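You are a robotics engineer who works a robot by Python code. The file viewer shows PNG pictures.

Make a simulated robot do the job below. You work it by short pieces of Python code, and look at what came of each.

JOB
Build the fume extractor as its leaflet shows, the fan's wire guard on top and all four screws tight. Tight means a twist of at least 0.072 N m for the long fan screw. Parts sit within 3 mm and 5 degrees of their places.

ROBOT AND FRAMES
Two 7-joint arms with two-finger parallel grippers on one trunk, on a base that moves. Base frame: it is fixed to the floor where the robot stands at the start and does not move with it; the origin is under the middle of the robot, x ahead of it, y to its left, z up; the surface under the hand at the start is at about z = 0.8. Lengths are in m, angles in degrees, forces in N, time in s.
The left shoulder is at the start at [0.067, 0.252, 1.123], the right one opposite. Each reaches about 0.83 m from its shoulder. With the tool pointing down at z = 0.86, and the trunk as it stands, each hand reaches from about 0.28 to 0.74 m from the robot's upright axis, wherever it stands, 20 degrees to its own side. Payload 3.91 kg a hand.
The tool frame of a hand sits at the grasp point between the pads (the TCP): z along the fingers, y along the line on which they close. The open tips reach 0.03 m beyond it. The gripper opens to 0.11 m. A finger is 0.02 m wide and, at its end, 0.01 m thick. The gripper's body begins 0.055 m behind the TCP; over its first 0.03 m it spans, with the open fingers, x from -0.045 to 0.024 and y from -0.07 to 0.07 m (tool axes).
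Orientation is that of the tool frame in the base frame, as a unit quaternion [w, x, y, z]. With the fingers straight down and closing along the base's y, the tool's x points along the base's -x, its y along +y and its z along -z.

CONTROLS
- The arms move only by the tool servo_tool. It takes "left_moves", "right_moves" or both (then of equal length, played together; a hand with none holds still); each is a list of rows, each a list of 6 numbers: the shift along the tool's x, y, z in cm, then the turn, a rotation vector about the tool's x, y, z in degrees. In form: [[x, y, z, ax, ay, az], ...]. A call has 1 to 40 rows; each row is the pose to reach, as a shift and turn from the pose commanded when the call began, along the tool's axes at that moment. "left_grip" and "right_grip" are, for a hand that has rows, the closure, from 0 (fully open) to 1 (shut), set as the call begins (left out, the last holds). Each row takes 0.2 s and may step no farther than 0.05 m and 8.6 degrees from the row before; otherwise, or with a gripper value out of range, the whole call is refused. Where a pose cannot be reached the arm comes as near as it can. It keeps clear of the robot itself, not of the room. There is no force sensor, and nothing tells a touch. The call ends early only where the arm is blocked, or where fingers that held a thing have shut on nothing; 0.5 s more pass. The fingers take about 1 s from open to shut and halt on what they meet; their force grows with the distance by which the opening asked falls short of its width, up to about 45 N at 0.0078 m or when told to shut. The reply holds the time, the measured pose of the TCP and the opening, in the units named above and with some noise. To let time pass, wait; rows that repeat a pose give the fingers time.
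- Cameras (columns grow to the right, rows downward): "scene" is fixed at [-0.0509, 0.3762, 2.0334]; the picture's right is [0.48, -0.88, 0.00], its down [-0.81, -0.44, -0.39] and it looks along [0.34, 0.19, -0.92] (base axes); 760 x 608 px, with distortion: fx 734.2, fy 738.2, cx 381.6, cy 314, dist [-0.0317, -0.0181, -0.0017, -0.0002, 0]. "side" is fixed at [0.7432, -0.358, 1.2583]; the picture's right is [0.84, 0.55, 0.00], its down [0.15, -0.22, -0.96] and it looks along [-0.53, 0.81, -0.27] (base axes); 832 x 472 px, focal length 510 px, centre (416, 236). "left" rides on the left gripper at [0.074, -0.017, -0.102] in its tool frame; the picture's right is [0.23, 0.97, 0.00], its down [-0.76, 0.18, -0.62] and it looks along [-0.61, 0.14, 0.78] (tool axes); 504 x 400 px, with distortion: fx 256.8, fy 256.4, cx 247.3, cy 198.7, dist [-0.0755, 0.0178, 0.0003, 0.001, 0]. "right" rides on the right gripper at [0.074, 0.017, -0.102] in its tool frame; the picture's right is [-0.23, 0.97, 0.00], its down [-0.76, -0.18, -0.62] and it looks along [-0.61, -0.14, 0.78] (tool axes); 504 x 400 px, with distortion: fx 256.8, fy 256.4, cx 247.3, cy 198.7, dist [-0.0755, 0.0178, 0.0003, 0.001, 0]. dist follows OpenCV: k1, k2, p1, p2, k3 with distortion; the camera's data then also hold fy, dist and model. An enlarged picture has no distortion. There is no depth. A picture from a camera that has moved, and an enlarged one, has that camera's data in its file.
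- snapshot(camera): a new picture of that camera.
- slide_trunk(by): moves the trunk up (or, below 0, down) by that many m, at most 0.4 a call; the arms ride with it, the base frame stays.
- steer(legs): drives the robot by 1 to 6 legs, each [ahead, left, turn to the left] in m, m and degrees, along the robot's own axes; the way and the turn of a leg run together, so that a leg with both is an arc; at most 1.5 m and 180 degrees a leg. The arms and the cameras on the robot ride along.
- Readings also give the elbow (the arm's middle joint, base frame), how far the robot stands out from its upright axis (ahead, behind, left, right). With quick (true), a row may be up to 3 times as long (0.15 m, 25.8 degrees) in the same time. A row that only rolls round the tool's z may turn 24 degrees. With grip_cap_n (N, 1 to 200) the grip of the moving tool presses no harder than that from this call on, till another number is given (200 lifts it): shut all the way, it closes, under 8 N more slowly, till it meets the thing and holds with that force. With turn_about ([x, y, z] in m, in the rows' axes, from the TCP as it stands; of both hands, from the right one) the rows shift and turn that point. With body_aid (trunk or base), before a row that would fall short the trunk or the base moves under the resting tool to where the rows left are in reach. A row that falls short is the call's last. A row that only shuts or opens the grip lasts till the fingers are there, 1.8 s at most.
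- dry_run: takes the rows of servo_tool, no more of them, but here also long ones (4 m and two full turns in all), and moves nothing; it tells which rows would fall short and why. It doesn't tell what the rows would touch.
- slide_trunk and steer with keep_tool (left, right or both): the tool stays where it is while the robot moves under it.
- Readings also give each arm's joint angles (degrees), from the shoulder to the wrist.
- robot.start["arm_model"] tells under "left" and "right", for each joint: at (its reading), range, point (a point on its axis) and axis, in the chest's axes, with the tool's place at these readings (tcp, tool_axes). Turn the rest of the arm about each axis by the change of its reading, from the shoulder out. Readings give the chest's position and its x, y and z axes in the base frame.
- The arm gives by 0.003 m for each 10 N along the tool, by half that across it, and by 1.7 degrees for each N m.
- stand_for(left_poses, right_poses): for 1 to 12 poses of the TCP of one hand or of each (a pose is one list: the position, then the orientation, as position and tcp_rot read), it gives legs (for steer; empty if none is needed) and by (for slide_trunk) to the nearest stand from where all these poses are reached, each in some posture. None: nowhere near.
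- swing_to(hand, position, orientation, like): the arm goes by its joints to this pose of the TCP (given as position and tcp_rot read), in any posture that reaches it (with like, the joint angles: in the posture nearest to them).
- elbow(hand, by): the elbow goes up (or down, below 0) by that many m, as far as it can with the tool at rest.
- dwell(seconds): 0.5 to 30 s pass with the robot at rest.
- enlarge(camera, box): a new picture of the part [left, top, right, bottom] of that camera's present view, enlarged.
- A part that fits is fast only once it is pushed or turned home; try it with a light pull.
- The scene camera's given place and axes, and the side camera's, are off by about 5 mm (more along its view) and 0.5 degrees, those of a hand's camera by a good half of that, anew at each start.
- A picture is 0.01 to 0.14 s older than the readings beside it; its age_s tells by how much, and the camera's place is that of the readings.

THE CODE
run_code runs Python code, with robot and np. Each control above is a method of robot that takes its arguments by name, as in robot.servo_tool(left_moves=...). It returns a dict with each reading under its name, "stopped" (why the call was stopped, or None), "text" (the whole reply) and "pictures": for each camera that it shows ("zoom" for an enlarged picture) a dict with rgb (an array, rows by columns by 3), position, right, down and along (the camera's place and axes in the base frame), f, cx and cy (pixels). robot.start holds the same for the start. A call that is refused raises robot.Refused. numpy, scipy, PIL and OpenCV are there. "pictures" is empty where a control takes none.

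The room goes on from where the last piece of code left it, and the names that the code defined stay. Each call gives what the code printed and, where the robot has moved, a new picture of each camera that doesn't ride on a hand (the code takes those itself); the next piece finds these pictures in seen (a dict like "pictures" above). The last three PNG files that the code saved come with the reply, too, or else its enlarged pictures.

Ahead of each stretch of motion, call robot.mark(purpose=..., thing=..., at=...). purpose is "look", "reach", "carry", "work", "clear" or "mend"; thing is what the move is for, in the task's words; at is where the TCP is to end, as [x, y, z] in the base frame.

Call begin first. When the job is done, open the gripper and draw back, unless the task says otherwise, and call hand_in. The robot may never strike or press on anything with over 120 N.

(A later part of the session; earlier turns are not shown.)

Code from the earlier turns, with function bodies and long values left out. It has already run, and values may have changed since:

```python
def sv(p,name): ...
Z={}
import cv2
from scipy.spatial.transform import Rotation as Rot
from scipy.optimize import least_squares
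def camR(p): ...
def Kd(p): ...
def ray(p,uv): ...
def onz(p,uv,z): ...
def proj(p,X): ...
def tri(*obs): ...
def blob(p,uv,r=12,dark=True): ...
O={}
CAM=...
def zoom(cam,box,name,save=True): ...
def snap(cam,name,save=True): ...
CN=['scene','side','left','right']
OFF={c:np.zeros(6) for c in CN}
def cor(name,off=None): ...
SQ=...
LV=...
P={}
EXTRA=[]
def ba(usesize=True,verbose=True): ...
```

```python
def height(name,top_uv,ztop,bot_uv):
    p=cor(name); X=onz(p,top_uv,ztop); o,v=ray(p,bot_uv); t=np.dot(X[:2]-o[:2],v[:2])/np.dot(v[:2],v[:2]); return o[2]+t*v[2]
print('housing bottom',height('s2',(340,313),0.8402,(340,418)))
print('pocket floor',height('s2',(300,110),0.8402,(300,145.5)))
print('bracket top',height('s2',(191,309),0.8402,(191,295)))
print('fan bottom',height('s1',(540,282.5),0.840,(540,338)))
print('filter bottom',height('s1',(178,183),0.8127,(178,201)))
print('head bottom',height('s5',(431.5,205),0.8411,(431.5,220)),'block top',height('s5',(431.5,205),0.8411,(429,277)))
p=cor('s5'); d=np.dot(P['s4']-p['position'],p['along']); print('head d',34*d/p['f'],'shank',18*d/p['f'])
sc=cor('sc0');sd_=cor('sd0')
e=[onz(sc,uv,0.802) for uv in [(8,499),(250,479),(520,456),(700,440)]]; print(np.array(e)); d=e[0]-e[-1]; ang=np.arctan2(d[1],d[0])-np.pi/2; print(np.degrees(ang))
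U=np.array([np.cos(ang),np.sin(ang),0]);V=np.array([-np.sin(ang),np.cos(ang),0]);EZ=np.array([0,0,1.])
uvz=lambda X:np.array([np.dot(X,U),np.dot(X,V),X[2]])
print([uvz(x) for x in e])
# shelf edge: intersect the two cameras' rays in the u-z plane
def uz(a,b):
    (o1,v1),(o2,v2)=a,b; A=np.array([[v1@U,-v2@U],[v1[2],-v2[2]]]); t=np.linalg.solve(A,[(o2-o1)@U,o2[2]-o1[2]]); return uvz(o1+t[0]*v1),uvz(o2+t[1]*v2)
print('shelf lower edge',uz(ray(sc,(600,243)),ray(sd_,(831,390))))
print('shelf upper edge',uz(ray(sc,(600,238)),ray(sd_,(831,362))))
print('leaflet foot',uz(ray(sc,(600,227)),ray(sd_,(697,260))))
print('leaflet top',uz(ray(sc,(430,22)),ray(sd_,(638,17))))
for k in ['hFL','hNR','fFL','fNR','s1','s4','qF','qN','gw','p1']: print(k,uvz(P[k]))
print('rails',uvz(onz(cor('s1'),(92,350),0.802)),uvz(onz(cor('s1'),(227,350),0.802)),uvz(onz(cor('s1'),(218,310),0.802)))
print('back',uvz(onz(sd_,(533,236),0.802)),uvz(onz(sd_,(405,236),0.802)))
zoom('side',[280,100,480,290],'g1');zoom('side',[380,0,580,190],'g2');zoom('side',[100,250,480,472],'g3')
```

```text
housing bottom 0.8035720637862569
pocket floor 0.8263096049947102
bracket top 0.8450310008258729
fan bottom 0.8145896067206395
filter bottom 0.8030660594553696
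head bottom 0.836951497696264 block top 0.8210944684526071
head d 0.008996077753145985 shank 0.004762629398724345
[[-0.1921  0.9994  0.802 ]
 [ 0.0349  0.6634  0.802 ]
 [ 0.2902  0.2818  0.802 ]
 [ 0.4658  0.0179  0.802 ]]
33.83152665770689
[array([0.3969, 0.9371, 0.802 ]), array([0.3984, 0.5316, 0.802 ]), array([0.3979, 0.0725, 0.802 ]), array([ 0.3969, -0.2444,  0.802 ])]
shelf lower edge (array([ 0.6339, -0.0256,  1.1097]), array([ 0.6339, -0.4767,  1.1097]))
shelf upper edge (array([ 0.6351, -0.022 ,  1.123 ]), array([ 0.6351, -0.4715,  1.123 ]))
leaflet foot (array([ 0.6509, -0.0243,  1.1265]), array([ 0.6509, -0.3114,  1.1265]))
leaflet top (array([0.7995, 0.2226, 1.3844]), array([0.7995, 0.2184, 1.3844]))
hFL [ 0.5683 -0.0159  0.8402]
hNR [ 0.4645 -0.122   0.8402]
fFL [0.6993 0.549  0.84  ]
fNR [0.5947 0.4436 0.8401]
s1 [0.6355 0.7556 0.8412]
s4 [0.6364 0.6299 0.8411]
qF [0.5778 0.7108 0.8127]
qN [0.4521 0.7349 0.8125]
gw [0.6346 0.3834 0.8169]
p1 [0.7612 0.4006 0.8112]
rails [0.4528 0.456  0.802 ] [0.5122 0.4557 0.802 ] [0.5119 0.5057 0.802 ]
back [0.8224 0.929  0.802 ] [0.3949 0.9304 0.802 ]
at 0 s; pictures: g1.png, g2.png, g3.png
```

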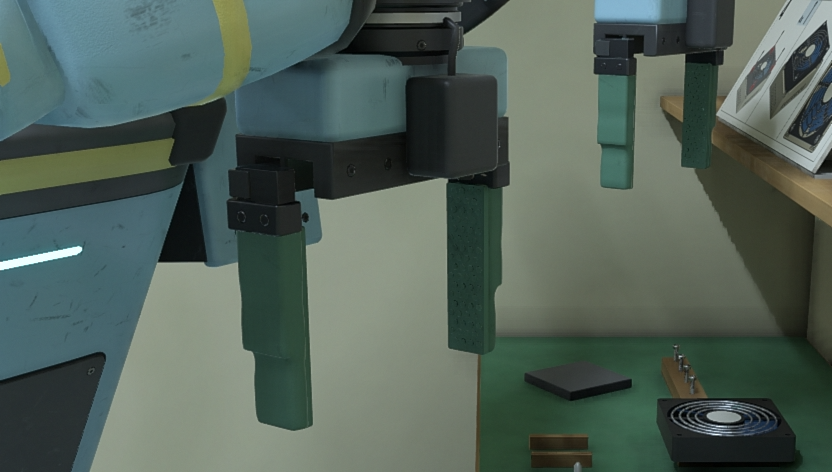

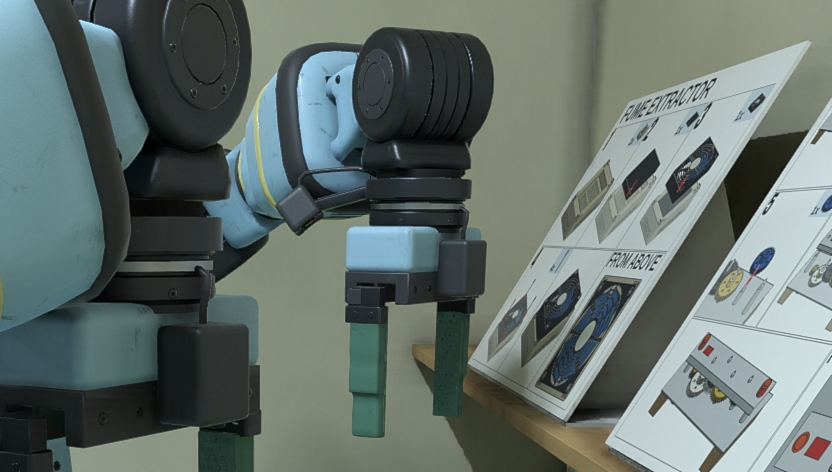

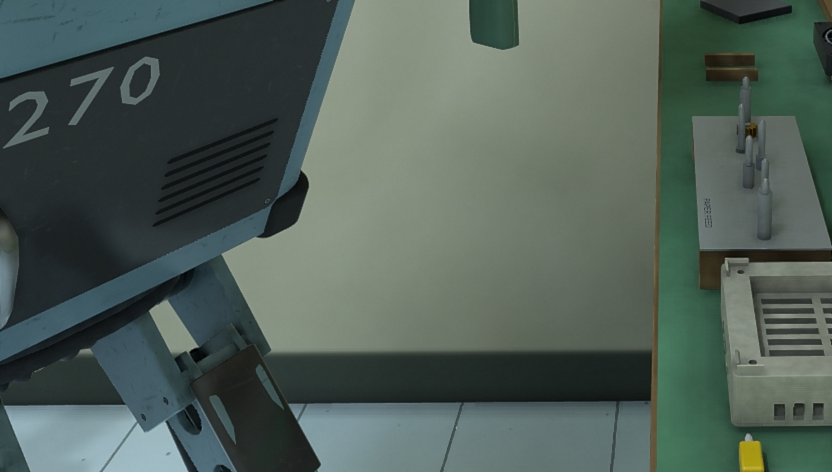

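```python
W=lambda u,v,z:u*U+v*V+z*EZ
print('legs',uvz(onz(sc,(618,466),0.0)),uvz(onz(sc,(630,480),0.0)),uvz(onz(sc,(167,520),0.0)),uvz(onz(sc,(167,505),0.0)),'wall',uvz(onz(sc,(143,560),0.0)))
p=cor('g2'); wr=np.array(robot.start['left_position'])+[0,0,0.19]; print(proj(p,wr),np.dot(wr-p['position'],p['along'])/p['f'])
print('tips',proj(p,[np.array(robot.start['left_position'])+[a,b,-0.03] for a in(-.01,.01) for b in (-.055,.055)]))
print('tips r',proj(cor('g1'),[np.array(robot.start['right_position'])+[a,b,-0.03] for a in(-.01,.01) for b in (-.055,.055)]))
zoom('side',[680,290,832,400],'sh1');zoom('scene',[560,200,700,300],'sh2');zoom('side',[300,200,430,280],'g4')
def Rdown(yaw): return Rot.from_euler('z',yaw,degrees=True).as_matrix()@np.diag([-1.,1,-1])
def quat(R): x,y,z,w=Rot.from_matrix(R).as_quat(); return [float(w),float(x),float(y),float(z)]
def Rq(q): return Rot.from_quat([q[1],q[2],q[3],q[0]]).as_matrix()
def rot(ax,deg): return Rot.from_rotvec(np.array(ax)/np.linalg.norm(ax)*np.radians(deg)).as_matrix()
pose=lambda X,R:[float(a) for a in X]+quat(R)
A0=np.degrees(ang)
hc=np.mean([P[k] for k in SQ[0][0]],0);fc=np.mean([P[k] for k in SQ[1][0]],0);qc=np.mean([P[k] for k in SQ[3][0]],0)
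L=[pose(qc+0.025*EZ,Rdown(68)),pose(hc+0.03*EZ,Rdown(34.4)),pose(P['s1']+0.026*EZ,rot(V,-15)@Rdown(A0)),pose(P['s4']+0.026*EZ,rot(V,-15)@Rdown(A0))]+[pose(P[k]+0.06*EZ,Rdown(A0)) for k in SQ[0][0]]
print(robot.stand_for(left_poses=L))
print(robot.stand_for(left_poses=[pose(fc+0.07*V+0.01*EZ,Rdown(A0-90))],right_poses=[pose(fc-0.07*V+0.01*EZ,Rdown(A0+90))]))
print(robot.stand_for(left_poses=[pose(hc+0.07*V+0.04*EZ,Rdown(A0-90))],right_poses=[pose(hc-0.07*V+0.04*EZ,Rdown(A0+90))]))
print(robot.stand_for(left_poses=[pose(fc+0.07*V+0.01*EZ,Rdown(A0-90)),pose(hc+0.07*V+0.04*EZ,Rdown(A0-90))],right_poses=[pose(fc-0.07*V+0.01*EZ,Rdown(A0+90)),pose(hc-0.07*V+0.04*EZ,Rdown(A0+90))]))
```

```text
legs [ 0.498  -0.3716  0.    ] [ 0.4566 -0.3973  0.    ] [0.4591 0.8813 0.    ] [0.4991 0.8821 0.    ] wall [0.3599 0.9435 0.    ]
[[420.7641  88.8026]] 0.000646696308278532
tips [[358.1199 436.8607]
 [430.8896 417.6238]
 [384.9717 439.4946]
 [455.9861 419.7819]]
tips r [[278.2831 422.4266]
 [449.4256 354.0835]
 [318.6602 432.428 ]
 [486.6081 361.1823]]
{'stopped': None, 'text': 'legs: [[0.075, 0.225, 0.0]]\nby: 0.1', 'legs': [[0.075, 0.225, 0.0]], 'by': 0.1, 'pictures': {}}
{'stopped': None, 'text': 'legs: [[-0.075, 0.525, 0.0], [0.0, 0.0, 15.0]]\nby: 0.0', 'legs': [[-0.075, 0.525, 0.0], [0.0, 0.0, 15.0]], 'by': 0.0, 'pictures': {}}
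{'stopped': None, 'text': 'legs: [[0.075, 0.075, 0.0]]\nby: 0.0', 'legs': [[0.075, 0.075, 0.0]], 'by': 0.0, 'pictures': {}}
{'stopped': None, 'text': 'legs: None\nby: None', 'legs': None, 'by': None, 'pictures': {}}
at 0 s; pictures: scene, side, sh1.png, sh2.png, g4.png
```

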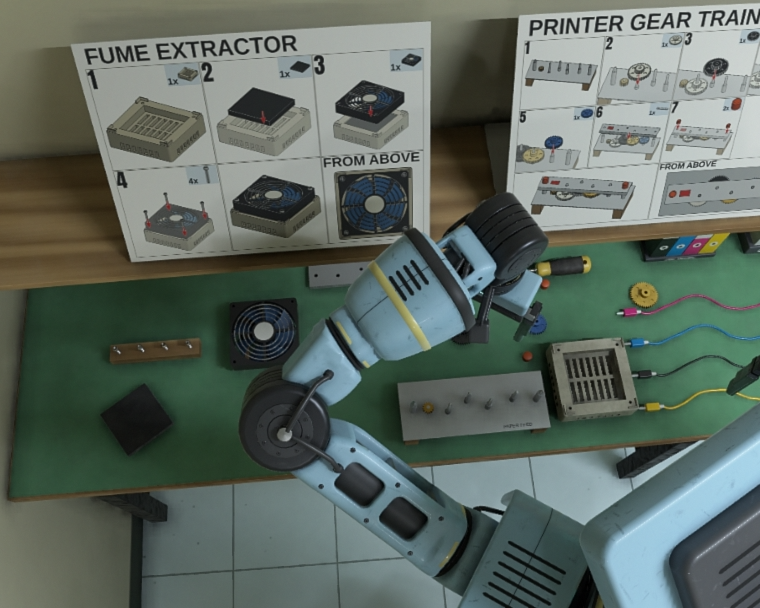

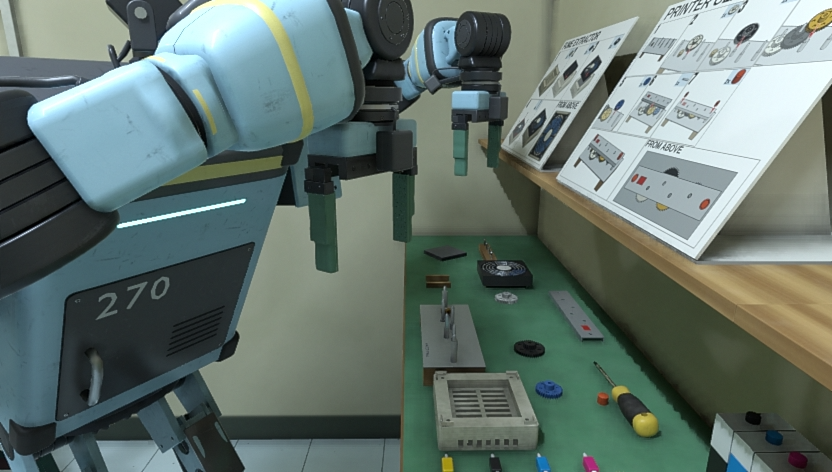

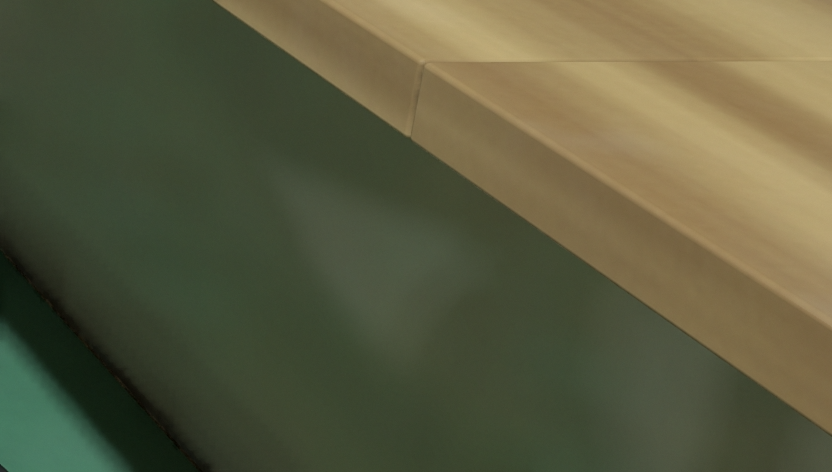

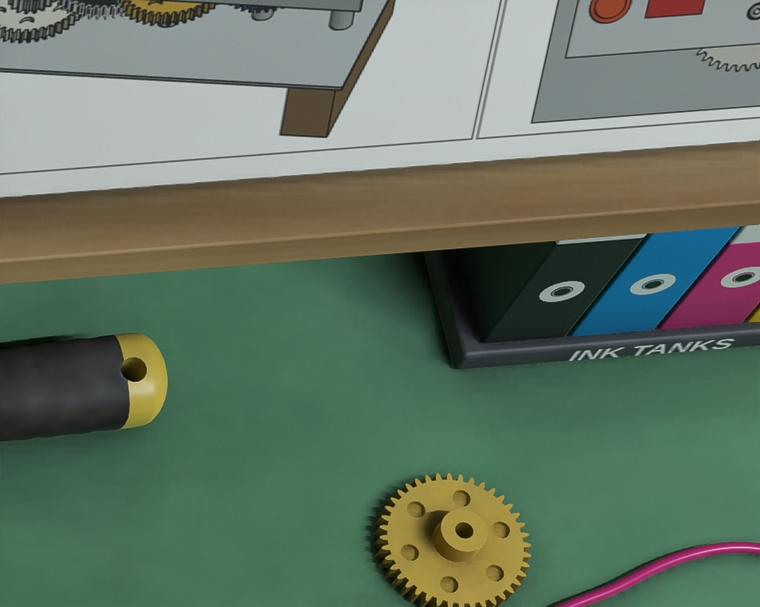

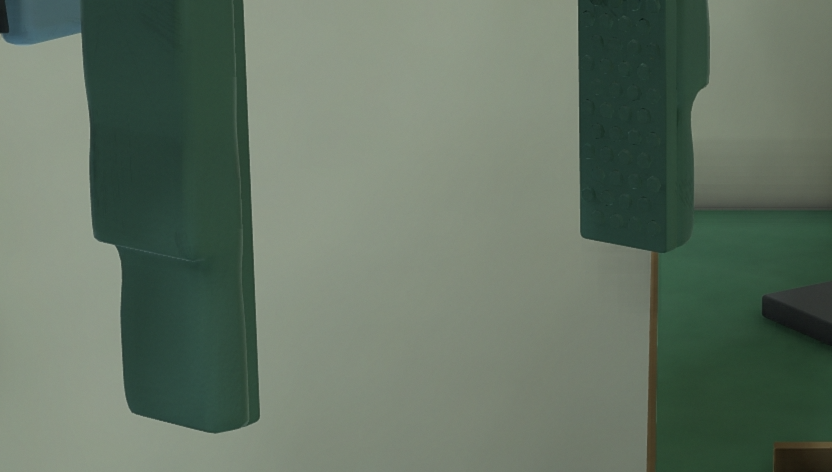

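```python
print('shelf lower',uz(ray(cor('sh2'),(420,250)),ray(cor('sh1'),(410,137))))
print('shelf upper',uz(ray(cor('sh2'),(420,226)),ray(cor('sh1'),(424,63))))
zoom('left',[100,105,190,177],'tl1');zoom('left',[315,150,405,222],'tl2');zoom('side',[420,120,540,190],'tl3')
```

```text
shelf lower (array([ 0.6349, -0.0823,  1.1087]), array([ 0.6349, -0.3921,  1.1087]))
shelf upper (array([ 0.6359, -0.0784,  1.1208]), array([ 0.6359, -0.3906,  1.1208]))
at 0 s; pictures: tl1.png, tl2.png, tl3.png
```

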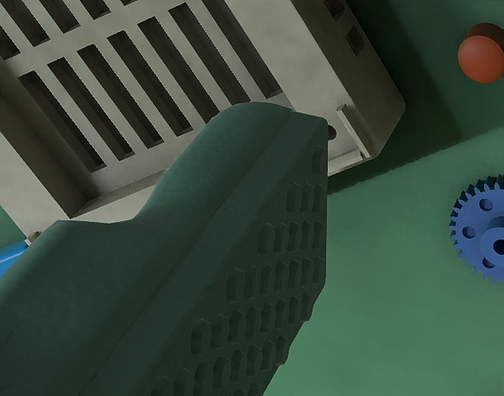

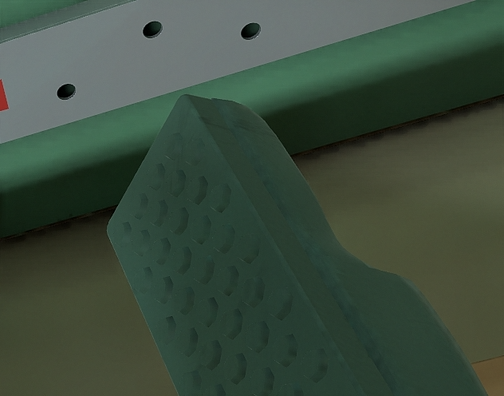

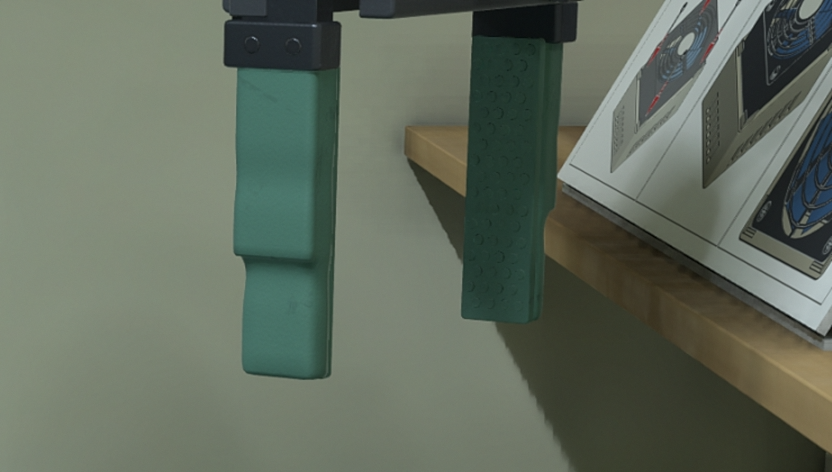

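```python
zoom('right',[100,140,190,212],'tr1');zoom('right',[320,95,410,167],'tr2');zoom('scene',[480,270,600,366],'tl4')
```

```text
at 0 s; pictures: tr1.png, tr2.png, tl4.png
```

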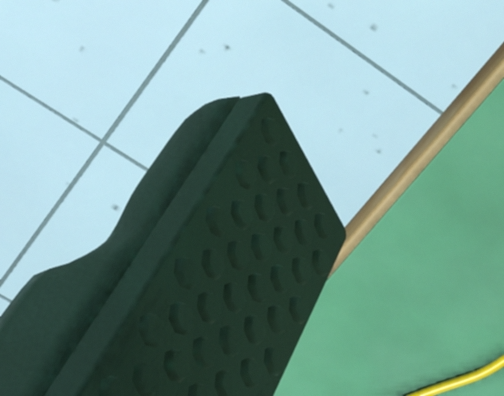

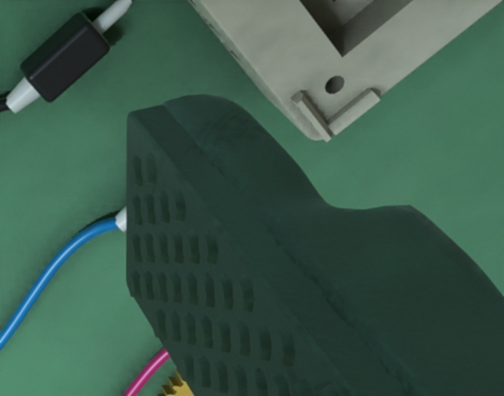

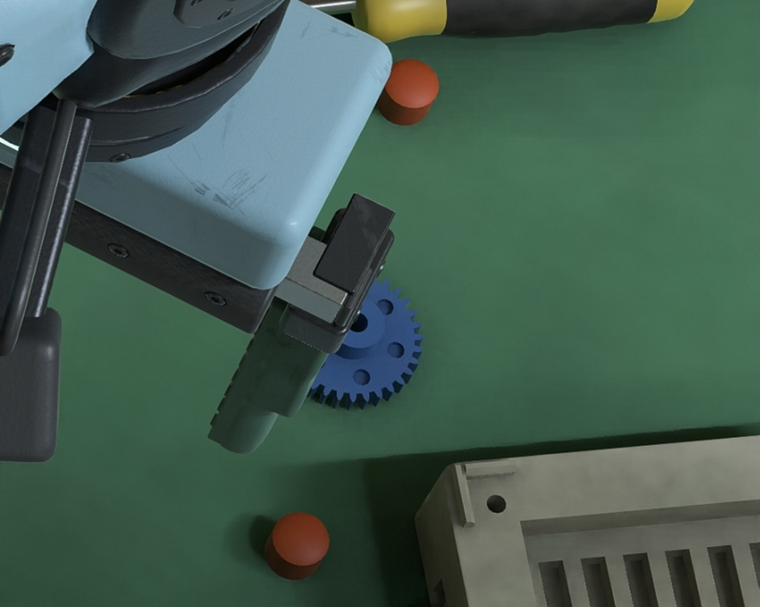

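```python
for h,n in(('left','tl1'),('right','tr1')):
    R=Rq(robot.start[h+'_tcp_rot']);X=np.array(robot.start[h+'_position']);print(repr(X),robot.start[h+'_tcp_rot'],Z[n]['position'],R.T@(Z[n]['position']-X));print(R.T@camR(Z[n]))
r=robot.dry_run(left_moves=[[0,0,10,0,0,0],[30,45,28,0,0,20]]);print(r)
r=robot.dry_run(left_moves=[[0,0,10,0,0,0],[0,10,28,0,0,20]]);print(r)
r=robot.dry_run(left_moves=[[0,0,10,0,0,0],[0,60,28,0,0,20]]);print(r)
```

```text
array([0.3474, 0.4321, 1.1585]) [-0.001, -0.001, 1.0, 0.0] [0.2743 0.4151 1.2619] [ 0.0733 -0.0169 -0.1033]
[[ 0.2254 -0.7601 -0.6094]
 [ 0.9743  0.176   0.1407]
 [ 0.0003 -0.6255  0.7802]]
array([0.4316, 0.0264, 1.1297]) [0.0, 0.0, 1.0, 0.0] [0.3571 0.0441 1.2331] [ 0.0745  0.0177 -0.1034]
[[-0.2286 -0.7623 -0.6055]
 [ 0.9735 -0.1787 -0.1425]
 [ 0.0005 -0.622   0.783 ]]
{'stopped': None, 'text': 'every row is in reach', 'every row is in reach': '', 'pictures': {}}
{'stopped': None, 'text': 'every row is in reach', 'every row is in reach': '', 'pictures': {}}
{'stopped': None, 'text': 'left hand would fall short: row 2 (row 2: the arm is stretched; short by 0.211 m and 7.0 degrees; no clear posture reaches the last pose from here; it does with the base 0.212 m ahead and 0.212 to the left; with body_aid the robot looks for a place from which the rows are in reach)', 'left hand would fall short': 'row 2 (row 2: the arm is stretched; short by 0.211 m and 7.0 degrees; no clear posture reaches the last pose from here; it does with the base 0.212 m ahead and 0.212 to the left; with body_aid the robot looks for a place from which the rows are in reach)', 'pictures': {}}
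at 0 s; pictures: scene, side
```

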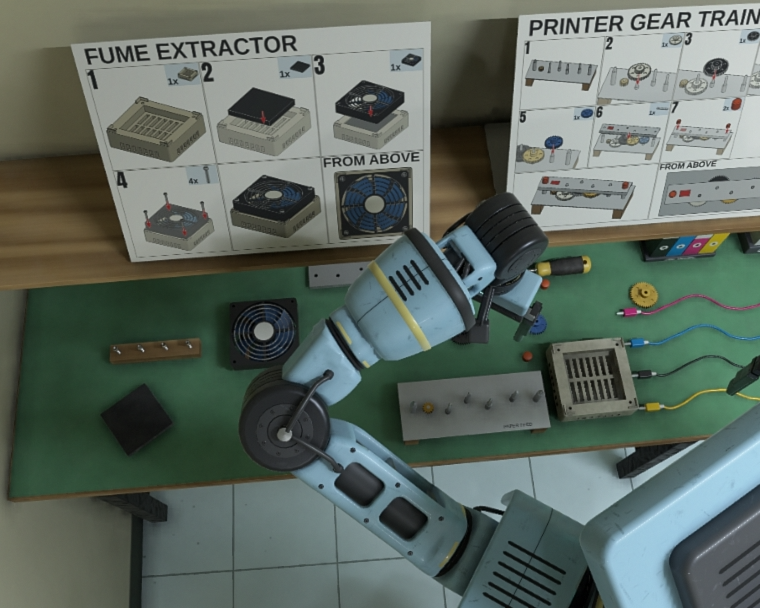

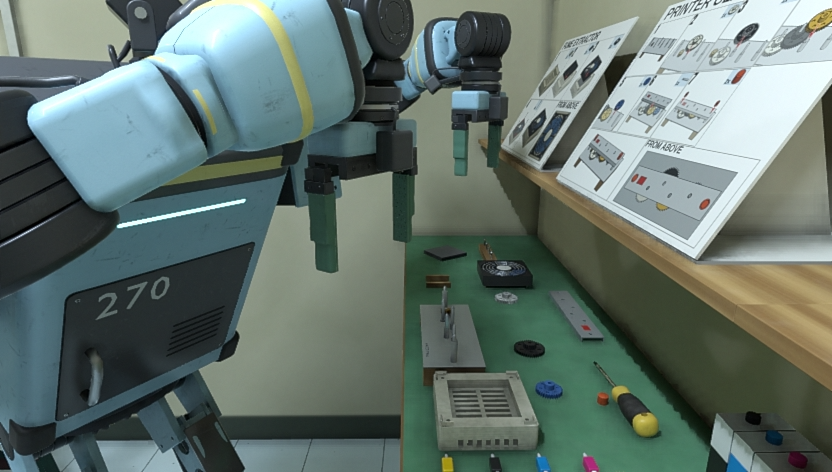

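```python
def mount(h):
    s=1 if h=='left' else -1; a=np.radians(13.17); b=np.radians(38.54)
    r=np.array([s*np.sin(a),np.cos(a),0]); al=np.array([-np.cos(a)*np.sin(b),s*np.sin(a)*np.sin(b),np.cos(b)])
    return np.array([0.074,-s*0.0173,-0.1024]),np.array([r,np.cross(al,r),al]).T
def toolfrom(p,h):
    t,M=mount(h); R=camR(p)@M.T; U_,_,Vt=np.linalg.svd(R); R=U_@Vt; return np.array(p['position'])-R@t,R
TL=toolfrom(Z['tl1'],'left');TR=toolfrom(Z['tr1'],'right');print(TL,TR)
# (picture, pixel, tool pose, point in the tool's frame)
TP=[]
def addtip(n,uv,T,sx,sy,op=0.11): TP.append((n,uv,T,np.array([sx*0.01,sy*op/2,0.03])))
for a in [('tl1',(328,118),TL,1,-1),('tl1',(326,281),TL,-1,-1),('tl2',(183,92),TL,1,1),('tl2',(106,229),TL,-1,1),('tr1',(270,91),TR,1,-1),('tr1',(347,236),TR,-1,-1),('tr2',(127,112),TR,1,1),('tr2',(127,287),TR,-1,1),
 ('tl3',(461,319),TL,1,1),('tl3',(528,324),TL,-1,1),('tl3',(331,377),TL,-1,-1),('g4',(580,237),TR,1,1),('g4',(667,254),TR,-1,1),('g4',(260,421),TR,-1,-1),('tl4',(208,436),TL,1,-1)]: addtip(*a)
def tipres(off,X):
    res=[]
    for n,uv,T,q in TP:
        p=cor(n,off); c=camR(p).T@(T[0]+T[1]@q-p['position']); e=c[:2]-c[2]*(np.array(uv)-[p['cx'],p['cy']])/p['f']
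        res+=list(e/(0.0003 if CAM[n] in('left','right') else 0.0006))
    return res
EXTRA[:]=[tipres]; ba(True); print(np.array(tipres(OFF,None)).reshape(-1,2).round(1).T)
zoom('scene',[460,370,760,608],'a');zoom('side',[0,0,420,240],'b')
```

```text
(array([0.3484, 0.4324, 1.1596]), array([[-1.    ,  0.0006,  0.0011],
       [ 0.0006,  1.    ,  0.0004],
       [-0.0011,  0.0004, -1.    ]])) (array([0.4309, 0.0267, 1.1306]), array([[-1.    ,  0.0008, -0.0014],
       [ 0.0008,  1.    , -0.0001],
       [ 0.0014, -0.0002, -1.    ]]))
rms 0.6613282594466656 [(('qL', 's1'), np.float64(-5.6))]
scene [  3.5856   1.5188 -10.616 ] [-0.0208  0.3929 -0.4111] sd [2.04 2.07 1.23] [0.1  0.1  0.07]
side [-1.2084  1.0344 -0.5194] [-0.1858 -0.1039 -0.1834] sd [0.93 0.74 1.25] [0.06 0.07 0.08]
left [-4.0901 -0.8069  2.2259] [ 0.1088  0.073  -0.0613] sd [0.3  0.35 0.36] [0.1  0.08 0.07]
right [2.1959 3.3173 6.2302] [-0.2756 -0.0694 -0.0418] sd [0.32 0.4  0.41] [0.14 0.09 0.08]
hFL [0.4832 0.3016 0.8398] [0.5 0.5 0.5]
hFR [0.5428 0.2151 0.8398] [0.6 0.5 0.5]
hNR [0.4564 0.1556 0.8398] [0.6 0.5 0.5]
hNL [0.3968 0.242  0.84  ] [0.5 0.5 0.5]
fFL [0.277  0.8424 0.8398] [0.8 0.8 0.7]
fFR [0.3359 0.7555 0.8399] [0.7 0.8 0.7]
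fNR [0.249  0.6966 0.8399] [0.7 0.8 0.7]
fNL [0.1901 0.7835 0.8399] [0.8 0.8 0.7]
fC [0.2628 0.7696 0.84  ] [0.8 0.8 0.8]
gw [0.3157 0.669  0.8169] [0.7 0.8 0.8]
gk [0.4493 0.4692 0.8164] [0.6 0.6 0.6]
gb [0.5257 0.3572 0.8164] [0.6 0.6 0.7]
p1 [0.411  0.7539 0.8112] [0.7 0.8 0.7]
p2 [0.4309 0.7185 0.8111] [0.7 0.8 0.7]
p3 [0.4634 0.6873 0.8111] [0.7 0.7 0.7]
p4 [0.4713 0.6519 0.8111] [0.7 0.8 0.7]
p6 [0.5302 0.579  0.8111] [0.7 0.7 0.7]
kFL [0.4819 0.2934 0.8399] [0.5 0.5 0.5]
kFR [0.5348 0.2164 0.8399] [0.6 0.5 0.5]
kNR [0.4578 0.1635 0.8399] [0.6 0.5 0.5]
kNL [0.4049 0.2405 0.8398] [0.5 0.5 0.5]
s1 [0.109  0.9779 0.8411] [1.  1.2 0.9]
s2 [0.1327 0.9434 0.841 ] [1.  1.1 0.9]
s3 [0.1561 0.9087 0.841 ] [0.9 1.1 0.9]
s4 [0.1797 0.8743 0.841 ] [0.9 1.  0.9]
qF [0.0861 0.9086 0.8125] [1.  1.1 1. ]
qR [0.0524 0.8249 0.8125] [1. 1. 1.]
qN [-0.0314  0.8586  0.8123] [1.1 1.1 1. ]
qL [0.0024 0.9424 0.8125] [1.1 1.2 1. ]
hFL [0.4698 0.2286 0.8399] 0.1049 34.58
fFL [0.263  0.7695 0.8399] 0.105 34.16
kFL [0.4699 0.2284 0.8399] 0.0934 34.49
qF [0.0274 0.8836 0.8124] 0.0903 -21.96
[[ 0.8  0.5 -0.5 -1.3 -0.3  1.2 -0.1 -0.3 -1.2 -0.8  0.9 -1.  -0.8  1.3  0.4]
 [-0.8  2.5 -1.3  0.5 -0.5  1.  -1.4  0.6 -0.9 -0.5 -0.6  0.4  0.3 -0.2 -0.1]]
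at 0 s; pictures: a.png, b.png
```

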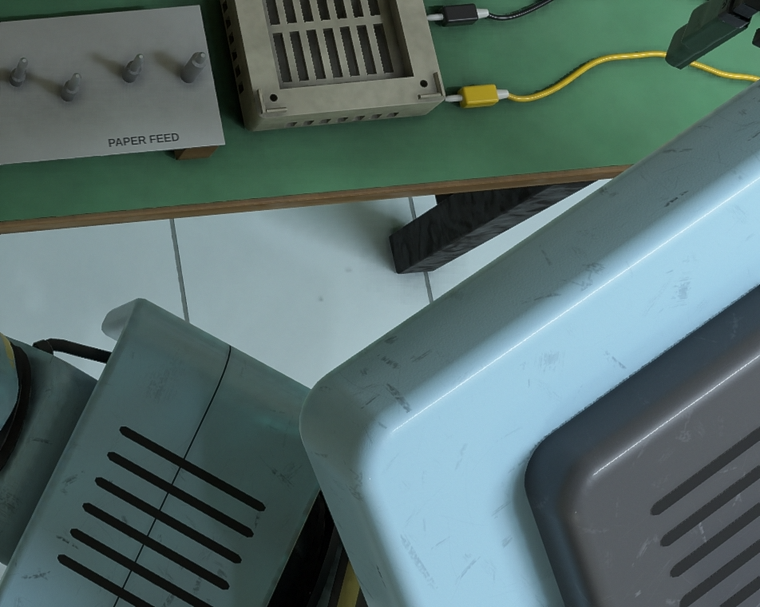

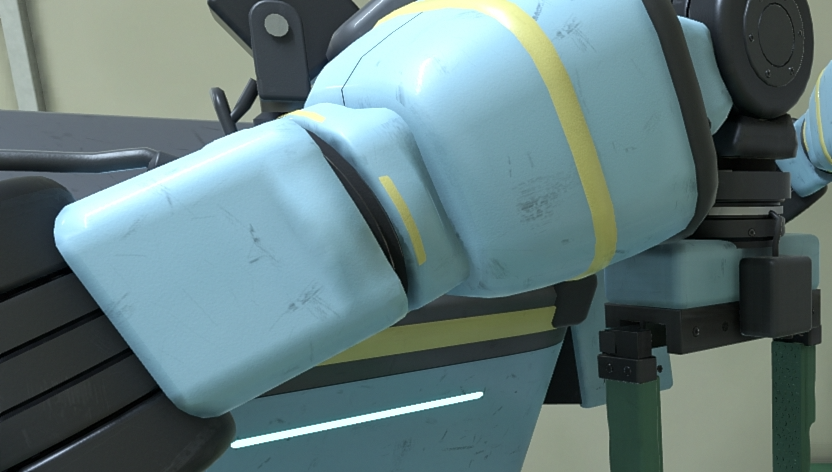

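```python
AM=robot.start['arm_model']
def fk(h,q,cp,cR):
    m=AM[h]; R=np.eye(3);t=np.zeros(3);pts=[];axs=[]
    for i in range(7):
        p=R@m['point'][i]+t;a=R@m['axis'][i];pts.append(p);axs.append(a)
        Ri=rot(a,q[i]-m['at'][i]);R=Ri@R;t=Ri@(t-p)+p
    return cp+cR@(R@m['tcp']+t),cR@R@np.array(m['tool_axes']).T,np.array(pts)@cR.T+cp,np.array(axs)@cR.T
def ik(h,q,X,R,cp,cR):
    q=np.array(q,float);rg=np.array(AM[h]['range'])
    for it in range(300):
        x,r,pts,ax=fk(h,q,cp,cR);e=np.r_[X-x,0.2*Rot.from_matrix(R@r.T).as_rotvec()]
        n=np.linalg.norm(e)
        if n<1e-4:break
        J=np.vstack([np.cross(ax,x-pts).T,0.2*ax.T]);dq=J.T@np.linalg.solve(J@J.T+1e-4*np.eye(6),e*min(1,0.01/n))
        q=np.clip(q+np.degrees(dq),rg[:,0],rg[:,1])
    return q,n,pts
S=robot.start
cp0=np.array(S['chest position']);cR0=np.array(S['chest axes']).T
print(fk('left',S['left_joint angles'],cp0,cR0)[0],fk('left',S['left_joint angles'],cp0,cR0)[2][3])
hc=np.mean([P[k] for k in SQ[0][0]],0);fc=np.mean([P[k] for k in SQ[1][0]],0);qc=np.mean([P[k] for k in SQ[3][0]],0)
print(uvz(hc),uvz(fc),uvz(qc))
def chest(u,v,rel): Rz=rot(EZ,A0+rel); return W(u,v,0)+Rz@cp0,Rz@cR0
RLf=rot(V,-12)@rot(U,-10)@Rdown(A0-90);RRf=rot(V,-12)@rot(U,15)@Rdown(A0+90)
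print([uvz(RLf[:,i]) for i in range(3)],[uvz(RRf[:,i]) for i in range(3)])
def fanpose(c,h,R):
    s=1 if h=='left' else -1
    return c+s*0.06*V-0.008*U-0.0145*EZ-R@np.array([-0.01,0,0.03])
for st in [(0.11,0.23,0),(0.12,0.25,0)]:
    c=chest(*st);print(st)
    q=S['left_joint angles']
    for nm,X,R in [('filt',qc+0.025*EZ,Rdown(68)),('fplace',hc+0.03*EZ,Rdown(34.5-90)),('fan',fanpose(fc,'left',RLf),RLf),('fanpl',fanpose(hc+0.025*EZ,'left',RLf),RLf)]:
        q,n,pts=ik('left',q,X,R,*c);print(nm,q.round(0),round(n,4),uvz(pts[3]),uvz(pts[5]))
    q=S['right_joint angles']
    for nm,X,R in [('keep',TR[0],TR[1]),('fan',fanpose(fc,'right',RRf),RRf),('fanpl',fanpose(hc+0.025*EZ,'right',RRf),RRf)]:
        q,n,pts=ik('right',q,X,R,*c);print('R',nm,q.round(0),round(n,4),uvz(pts[3]),uvz(pts[5]))
zoom('scene',[390,340,570,460],'gt_sc');zoom('side',[390,275,570,385],'gt_sd')
```

```text
[0.3491 0.4323 1.1586] [0.0791 0.5547 1.2632]
[ 0.5175 -0.0717  0.8399] [0.6469 0.4928 0.8399] [0.5147 0.7188 0.8124]
[array([ 0.0361,  0.9848, -0.1699]), array([ 0.9781, -0.    ,  0.2079]), array([ 0.2048, -0.1736, -0.9633])] [array([ 0.0538, -0.9659, -0.2532]), array([-0.9781, -0.    , -0.2079]), array([ 0.2008,  0.2588, -0.9448])]
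(0.11, 0.23, 0)
filt [-10. 105.  12. 109.  93. -61.  58.] 0.0 [0.2578 0.8016 1.1772] [0.5147 0.7187 1.0275]
fplace [-61. 147.  79.  99.  88. -77.  33.] 0.4972 [0.4732 0.6382 1.121 ] [0.6254 0.3753 1.0662]
fan [-63. 115.  77. 104.  86. -60. -51.] 0.0 [0.3473 0.7696 1.1121] [0.5942 0.6009 1.0357]
fanpl [-66. 147.  86. 112.  67. -87.  34.] 0.4037 [0.4725 0.6379 1.0999] [0.5569 0.3423 1.0713]
R keep [  90.  103.  -25.  127.  -60.  115. -112.] 0.0001 [ 0.1332 -0.3489  1.1772] [ 0.3731 -0.2179  1.3206]
R fan [ 117.  -14. -108.   63.  -91.   57. -172.] 0.0691 [0.4939 0.0855 1.1105] [0.5949 0.3661 1.0307]
R fanpl [ 147.   90. -132.  126.  -92.   61. -172.] 0.2247 [ 0.207  -0.3551  1.1159] [ 0.4654 -0.1974  1.0557]
(0.12, 0.25, 0)
filt [ -9. 104.  11. 113.  91. -61.  63.] 0.0 [0.2648 0.8225 1.176 ] [0.5148 0.7187 1.0275]
fplace [-61. 147.  80.  99.  87. -77.  37.] 0.5188 [0.4832 0.6582 1.1205] [0.6324 0.3934 1.0665]
fan [-63. 116.  76. 108.  84. -60. -46.] 0.0 [0.3607 0.7875 1.1127] [0.5942 0.6008 1.0357]
fanpl [-66. 147.  86. 113.  67. -89.  38.] 0.4298 [0.4825 0.6579 1.0999] [0.5631 0.3612 1.0719]
R keep [  96.  107.  -32.  126.  -61.  115. -118.] 0.0001 [ 0.1214 -0.3251  1.1776] [ 0.3731 -0.2179  1.3206]
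R fan [ 120.  -10. -110.   71.  -91.   55. -172.] 0.0544 [0.5106 0.0844 1.1246] [0.5949 0.3661 1.0307]
R fanpl [ 151.   95. -134.  126.  -92.   64. -172.] 0.2409 [ 0.1933 -0.3357  1.1014] [ 0.4655 -0.1973  1.0557]
at 0 s; pictures: gt_sc.png, gt_sd.png
```

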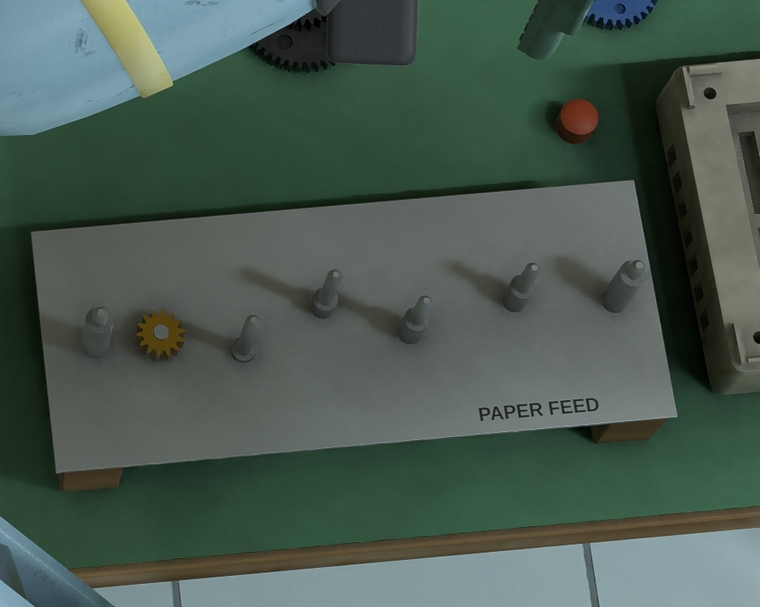

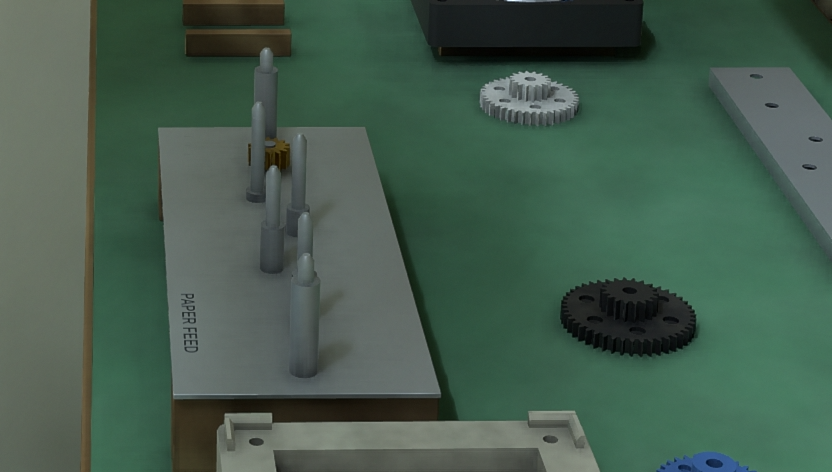

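```python
print('peg',uvz(tri((cor('gt_sc'),(637,264)),(cor('gt_sd'),(305,254)))[0]),uvz(tri((cor('gt_sc'),(102,312)),(cor('gt_sd'),(266,48)))[0]))
def clear(pts,R=None,X=None):
    # least gap of wrist and forearm to the shelf, and of the elbow to the side wall
    e,w=pts[3],pts[5];d=(e-w)/np.linalg.norm(e-w);g=[]
    for s,r in [(0,0.052),(0.075,0.065),(0.12,0.065),(0.2,0.055),(0.3,0.06)]:
        a=uvz(w+s*d);g.append(np.hypot(max(0,0.635-a[0]),max(0,1.108-a[2],a[2]-1.2))-r)
    return round(min(g),3),round(0.93-uvz(e)[1]-0.08,3)
RRf2=rot(V,-12)@rot(U,15)@Rdown(A0-90)
for st in [(0.11,0.23,0),(0.12,0.25,0)]:
    c=chest(*st);print(st)
    q=[125,70,-110,105,90,-60,50]
    for nm,X,R in [('pre',qc+0.09*EZ,Rdown(68)),('filt',qc+0.025*EZ,Rdown(68)),('fplace',hc+0.03*EZ,Rdown(34.5-90)),('fan',fanpose(fc,'left',RLf),RLf),('fanpl',fanpose(hc+0.025*EZ,'left',RLf),RLf)]:
        q,n,pts=ik('left',q,X,R,*c);print(nm,q.round(0),round(n,4),uvz(pts[3]),uvz(pts[5]),clear(pts))
        if nm=='pre':
            for s in np.linspace(0,1,7):
                x,r,pp,_=fk('left',np.array(S['left_joint angles'])*(1-s)+q*s,*c);print('   ',uvz(x),uvz(r[:,2]),clear(pp))
    for RR,q in [(RRf,[120,10,-100,70,-90,60,150]),(RRf2,[120,10,-100,70,-90,60,-20])]:
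      for nm,X,R in [('fan',fanpose(fc,'right',RR),RR),('fanpl',fanpose(hc+0.025*EZ,'right',RR),RR)]:
        q,n,pts=ik('right',q,X,R,*c);print('R',nm,q.round(0),round(n,4),uvz(pts[3]),uvz(pts[5]),clear(pts))
for RR,dv in((RRf,0),(RRf2,-0.02)):
  print(robot.stand_for(left_poses=[pose(fanpose(c_,'left',RLf),RLf) for c_ in(fc,hc+0.025*EZ)]+[pose(hc+0.03*EZ,Rdown(34.5-90))],right_poses=[pose(fanpose(c_,'right',RR)+dv*V,RR) for c_ in(fc,hc+0.025*EZ)]+[pose(*TR)])['text'])
```

```text
peg [0.4856 0.0359 0.8856] [0.4838 0.2462 0.8865]
(0.11, 0.23, 0)
pre [ 132.   87. -110.  111.   89.  -84.   58.] 0.0 [0.2224 0.8129 1.1234] [0.5148 0.7187 1.0925] (np.float64(0.069), np.float64(0.037))
    [0.4591 0.6623 1.1586] [-0.0008 -0.0005 -1.    ] (np.float64(0.178), np.float64(0.065))
    [0.4562 0.7074 1.1189] [ 0.0258 -0.0435 -0.9987] (np.float64(0.161), np.float64(0.052))
    [0.4581 0.7341 1.0695] [ 0.0378 -0.0873 -0.9955] (np.float64(0.141), np.float64(0.043))
    [0.4672 0.742  1.0175] [ 0.0356 -0.1172 -0.9925] (np.float64(0.123), np.float64(0.037))
    [0.4823 0.736  0.9698] [ 0.0232 -0.1189 -0.9926] (np.float64(0.105), np.float64(0.034))
    [0.4994 0.7249 0.9308] [ 0.0084 -0.0812 -0.9967] (np.float64(0.085), np.float64(0.035))
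    [0.5147 0.7188 0.9024] [ 0. -0. -1.] (np.float64(0.069), np.float64(0.037))
filt [ 126.   85. -115.  109.   85.  -73.   58.] 0.0 [0.2343 0.811  1.1177] [0.5147 0.7187 1.0275] (np.float64(0.093), np.float64(0.039))
fplace [112. -23. -97.  39.  89. -84. -10.] 0.2007 [0.4704 0.3243 1.0861] [0.64   0.0694 1.0464] (np.float64(-0.002), np.float64(0.526))
fan [ 114.   65. -100.  104.   85.  -62.  -51.] 0.0 [0.3459 0.7701 1.1062] [0.5942 0.6008 1.0357] (np.float64(0.031), np.float64(0.08))
fanpl [112. -19. -96.  79.  72. -77.   9.] 0.0 [0.4801 0.3434 1.0879] [0.4648 0.0363 1.0607] (np.float64(0.097), np.float64(0.507))
R fan [ 115.  -13. -104.   63.  -95.   60.  168.] 0.0001 [0.4943 0.0825 1.0989] [0.5952 0.3662 1.0307] (np.float64(0.023), np.float64(0.767))
R fanpl [ 133.   90. -118.  126.  -92.   61.  123.] 0.0 [ 0.2069 -0.3551  1.116 ] [ 0.4658 -0.1982  1.0557] (np.float64(0.125), np.float64(1.205))
R fan [ 115.  -17. -104.   58.  -94.   60.  -14.] 0.0001 [0.4867 0.103  1.0989] [0.5941 0.3854 1.0358] (np.float64(0.023), np.float64(0.747))
R fanpl [ 135.   88. -119.  129.  -93.   61.  -52.] 0.0 [ 0.2174 -0.354   1.1193] [ 0.4648 -0.179   1.0607] (np.float64(0.125), np.float64(1.204))
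(0.12, 0.25, 0)
pre [ 132.   88. -110.  115.   88.  -85.   62.] 0.0 [0.2297 0.8332 1.1228] [0.5148 0.7187 1.0925] (np.float64(0.069), np.float64(0.017))
    [0.4691 0.6823 1.1586] [-0.0008 -0.0005 -1.    ] (np.float64(0.171), np.float64(0.045))
    [0.4646 0.725  1.1175] [ 0.0213 -0.0365 -0.9991] (np.float64(0.153), np.float64(0.033))
    [0.465  0.7488 1.0677] [ 0.03   -0.0762 -0.9966] (np.float64(0.133), np.float64(0.023))
    [0.4727 0.7535 1.016 ] [ 0.0267 -0.1047 -0.9942] (np.float64(0.115), np.float64(0.017))
    [0.4861 0.7441 0.969 ] [ 0.0157 -0.1073 -0.9941] (np.float64(0.1), np.float64(0.014))
    [0.5014 0.7292 0.9307] [ 0.0041 -0.0737 -0.9973] (np.float64(0.082), np.float64(0.015))
    [0.5147 0.7188 0.9024] [ 0.     -0.0001 -1.    ] (np.float64(0.069), np.float64(0.017))
filt [ 126.   86. -115.  113.   84.  -74.   62.] 0.0 [0.2417 0.8314 1.1172] [0.5147 0.7187 1.0275] (np.float64(0.093), np.float64(0.019))
fplace [111. -23. -97.  37.  89. -84.  -9.] 0.2339 [0.4802 0.3443 1.0845] [0.6575 0.0949 1.0438] (np.float64(-0.007), np.float64(0.506))
fan [ 115.   64. -101.  108.   83.  -62.  -46.] 0.0001 [0.3593 0.7881 1.1067] [0.5941 0.6008 1.0357] (np.float64(0.031), np.float64(0.062))
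fanpl [111. -23. -95.  75.  71. -78.   9.] 0.001 [0.4801 0.3442 1.0844] [0.4655 0.0368 1.0606] (np.float64(0.097), np.float64(0.506))
R fan [ 116.   -9. -105.   71.  -97.   59.  172.] 0.0001 [0.5117 0.0782 1.1042] [0.5952 0.3662 1.0307] (np.float64(0.02), np.float64(0.772))
R fanpl [ 133.   94. -118.  126.  -91.   63.  119.] 0.0001 [ 0.1951 -0.3361  1.1104] [ 0.4658 -0.1982  1.0557] (np.float64(0.125), np.float64(1.186))
R fan [ 116.  -12. -104.   67.  -96.   60.   -9.] 0.0 [0.5062 0.0977 1.1049] [0.5941 0.3855 1.0358] (np.float64(0.018), np.float64(0.752))
R fanpl [ 135.   92. -119.  128.  -92.   63.  -57.] 0.0 [ 0.204  -0.3359  1.1125] [ 0.4648 -0.179   1.0607] (np.float64(0.125), np.float64(1.186))
legs: None
by: None
legs: None
by: None
at 0 s; pictures: scene, side
```

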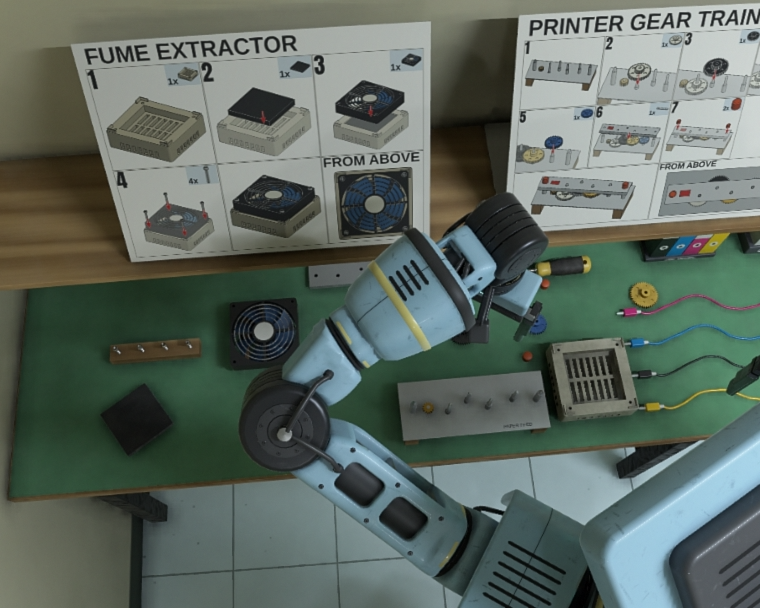

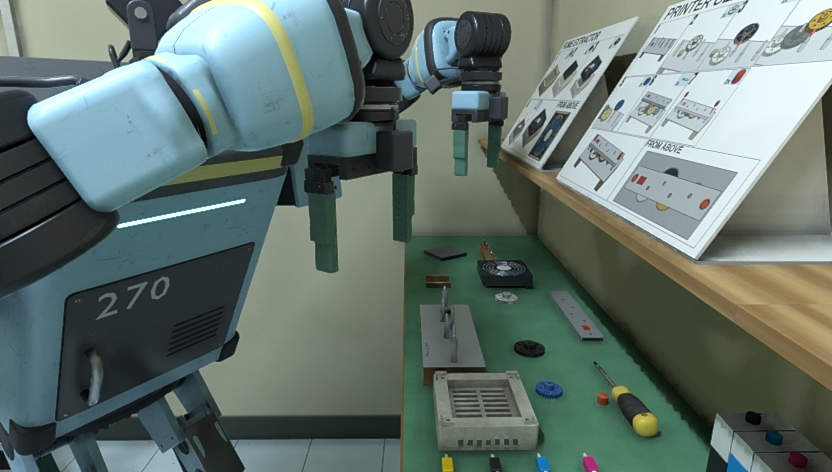

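```python
LAST=dict(S);LOG=[]
def upd(r,show=True):
    LAST.update({k:v for k,v in r.items() if k!='pictures'})
    T={}
    for h in('left','right'):
        p=robot.snapshot(camera=h)['pictures'][h];T[h]=toolfrom(p,h)
    LOG.append((dict(LAST),T));NOW.update(T)
    if r['stopped']: print('STOPPED',r['text'])
    if show:
        print('t',LAST['clock'],'base',LAST['robot x, y, heading'],'chest z',LAST['chest position'][2])
        for h in(('left','right') if show is True else (show,)):
            X=np.array(LAST[h+'_position']);R=Rq(LAST[h+'_tcp_rot'])
            pts=fk(h,LAST[h+'_joint angles'],np.array(LAST['chest position']),np.array(LAST['chest axes']).T)[2]
            print(h,'uvz',uvz(T[h][0]),'read-cam',((X-T[h][0])*1000).round(1),np.degrees(Rot.from_matrix(R@T[h][1].T).as_rotvec()).round(2),'open',LAST[h+'_opening'],'q',LAST[h+'_joint angles'],'elb',uvz(pts[3]).round(3),[float(a) for a in clear(pts)])
    return r
NOW={'left':TL,'right':TR}
def leg(u,v,rel):
    x,y,hd=LAST['robot x, y, heading'];th=np.radians(A0+rel-hd);D=rot(EZ,-hd-np.degrees(th)/2)@(W(u,v,0)-[x,y,0])/np.sinc(th/2/np.pi)
    return [float(D[0]),float(D[1]),float(np.degrees(th))]
def mark(p,t,X): robot.mark(purpose=p,thing=t,at=[round(float(a),4) for a in X])
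mark('reach','filter',qc+0.025*EZ)
l=leg(0.04,0.07,-15);print(l)
r=upd(robot.steer(legs=[l],keep_tool='right'));print(r['text'])
```

```text
[0.00632843873252773, 0.07920124548727887, 19.031526657706888]
t 3.4 base [-0.0099, 0.0755, 19.0] chest z 1.1334
left uvz [0.4848 0.3964 1.161 ] read-cam [-1.4  1.4 -2. ] [ 0.08  0.21 -0.08] open 0.1098 q [35.0, 112.7, 18.7, 113.2, 121.9, -103.0, 29.3] elb [0.255 0.585 1.264] [0.159, 0.265]
right uvz [ 0.3717 -0.2201  1.1313] read-cam [ 0.3  1.3 -0.1] [0.04 0.1  0.13] open 0.11 q [126.9, 42.6, -63.4, 116.4, -67.8, 115.3, -80.6] elb [ 0.235 -0.457  1.178] [0.237, 1.307]
clock: 3.4
left_position: [0.1806, 0.6006, 1.159]
left_tcp_rot: [0.0, -0.164, 0.986, 0.0]
left_opening: 0.1098
left_joint angles: [35.0, 112.7, 18.7, 113.2, 121.9, -103.0, 29.3]
left_elbow: [-0.1118, 0.6238, 1.2655]
right_position: [0.4316, 0.0254, 1.1312]
right_tcp_rot: [0.0, -0.002, 1.0, 0.002]
right_opening: 0.11
right_joint angles: [126.9, 42.6, -63.4, 116.4, -67.8, 115.3, -80.6]
right_elbow: [0.4475, -0.25, 1.1769]
trunk travel left (down, up): [-0.388, 0.126]
robot x, y, heading: [-0.0099, 0.0755, 19.0]
stands out: [0.444, 0.295, 0.633, 0.532]
chest position: [0.0403, 0.0937, 1.1334]
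chest axes: [[0.8353, 0.2887, -0.468], [-0.3266, 0.9452, 0.0001], [0.4423, 0.1527, 0.8837]]
at 3 s; pictures: scene, side
```

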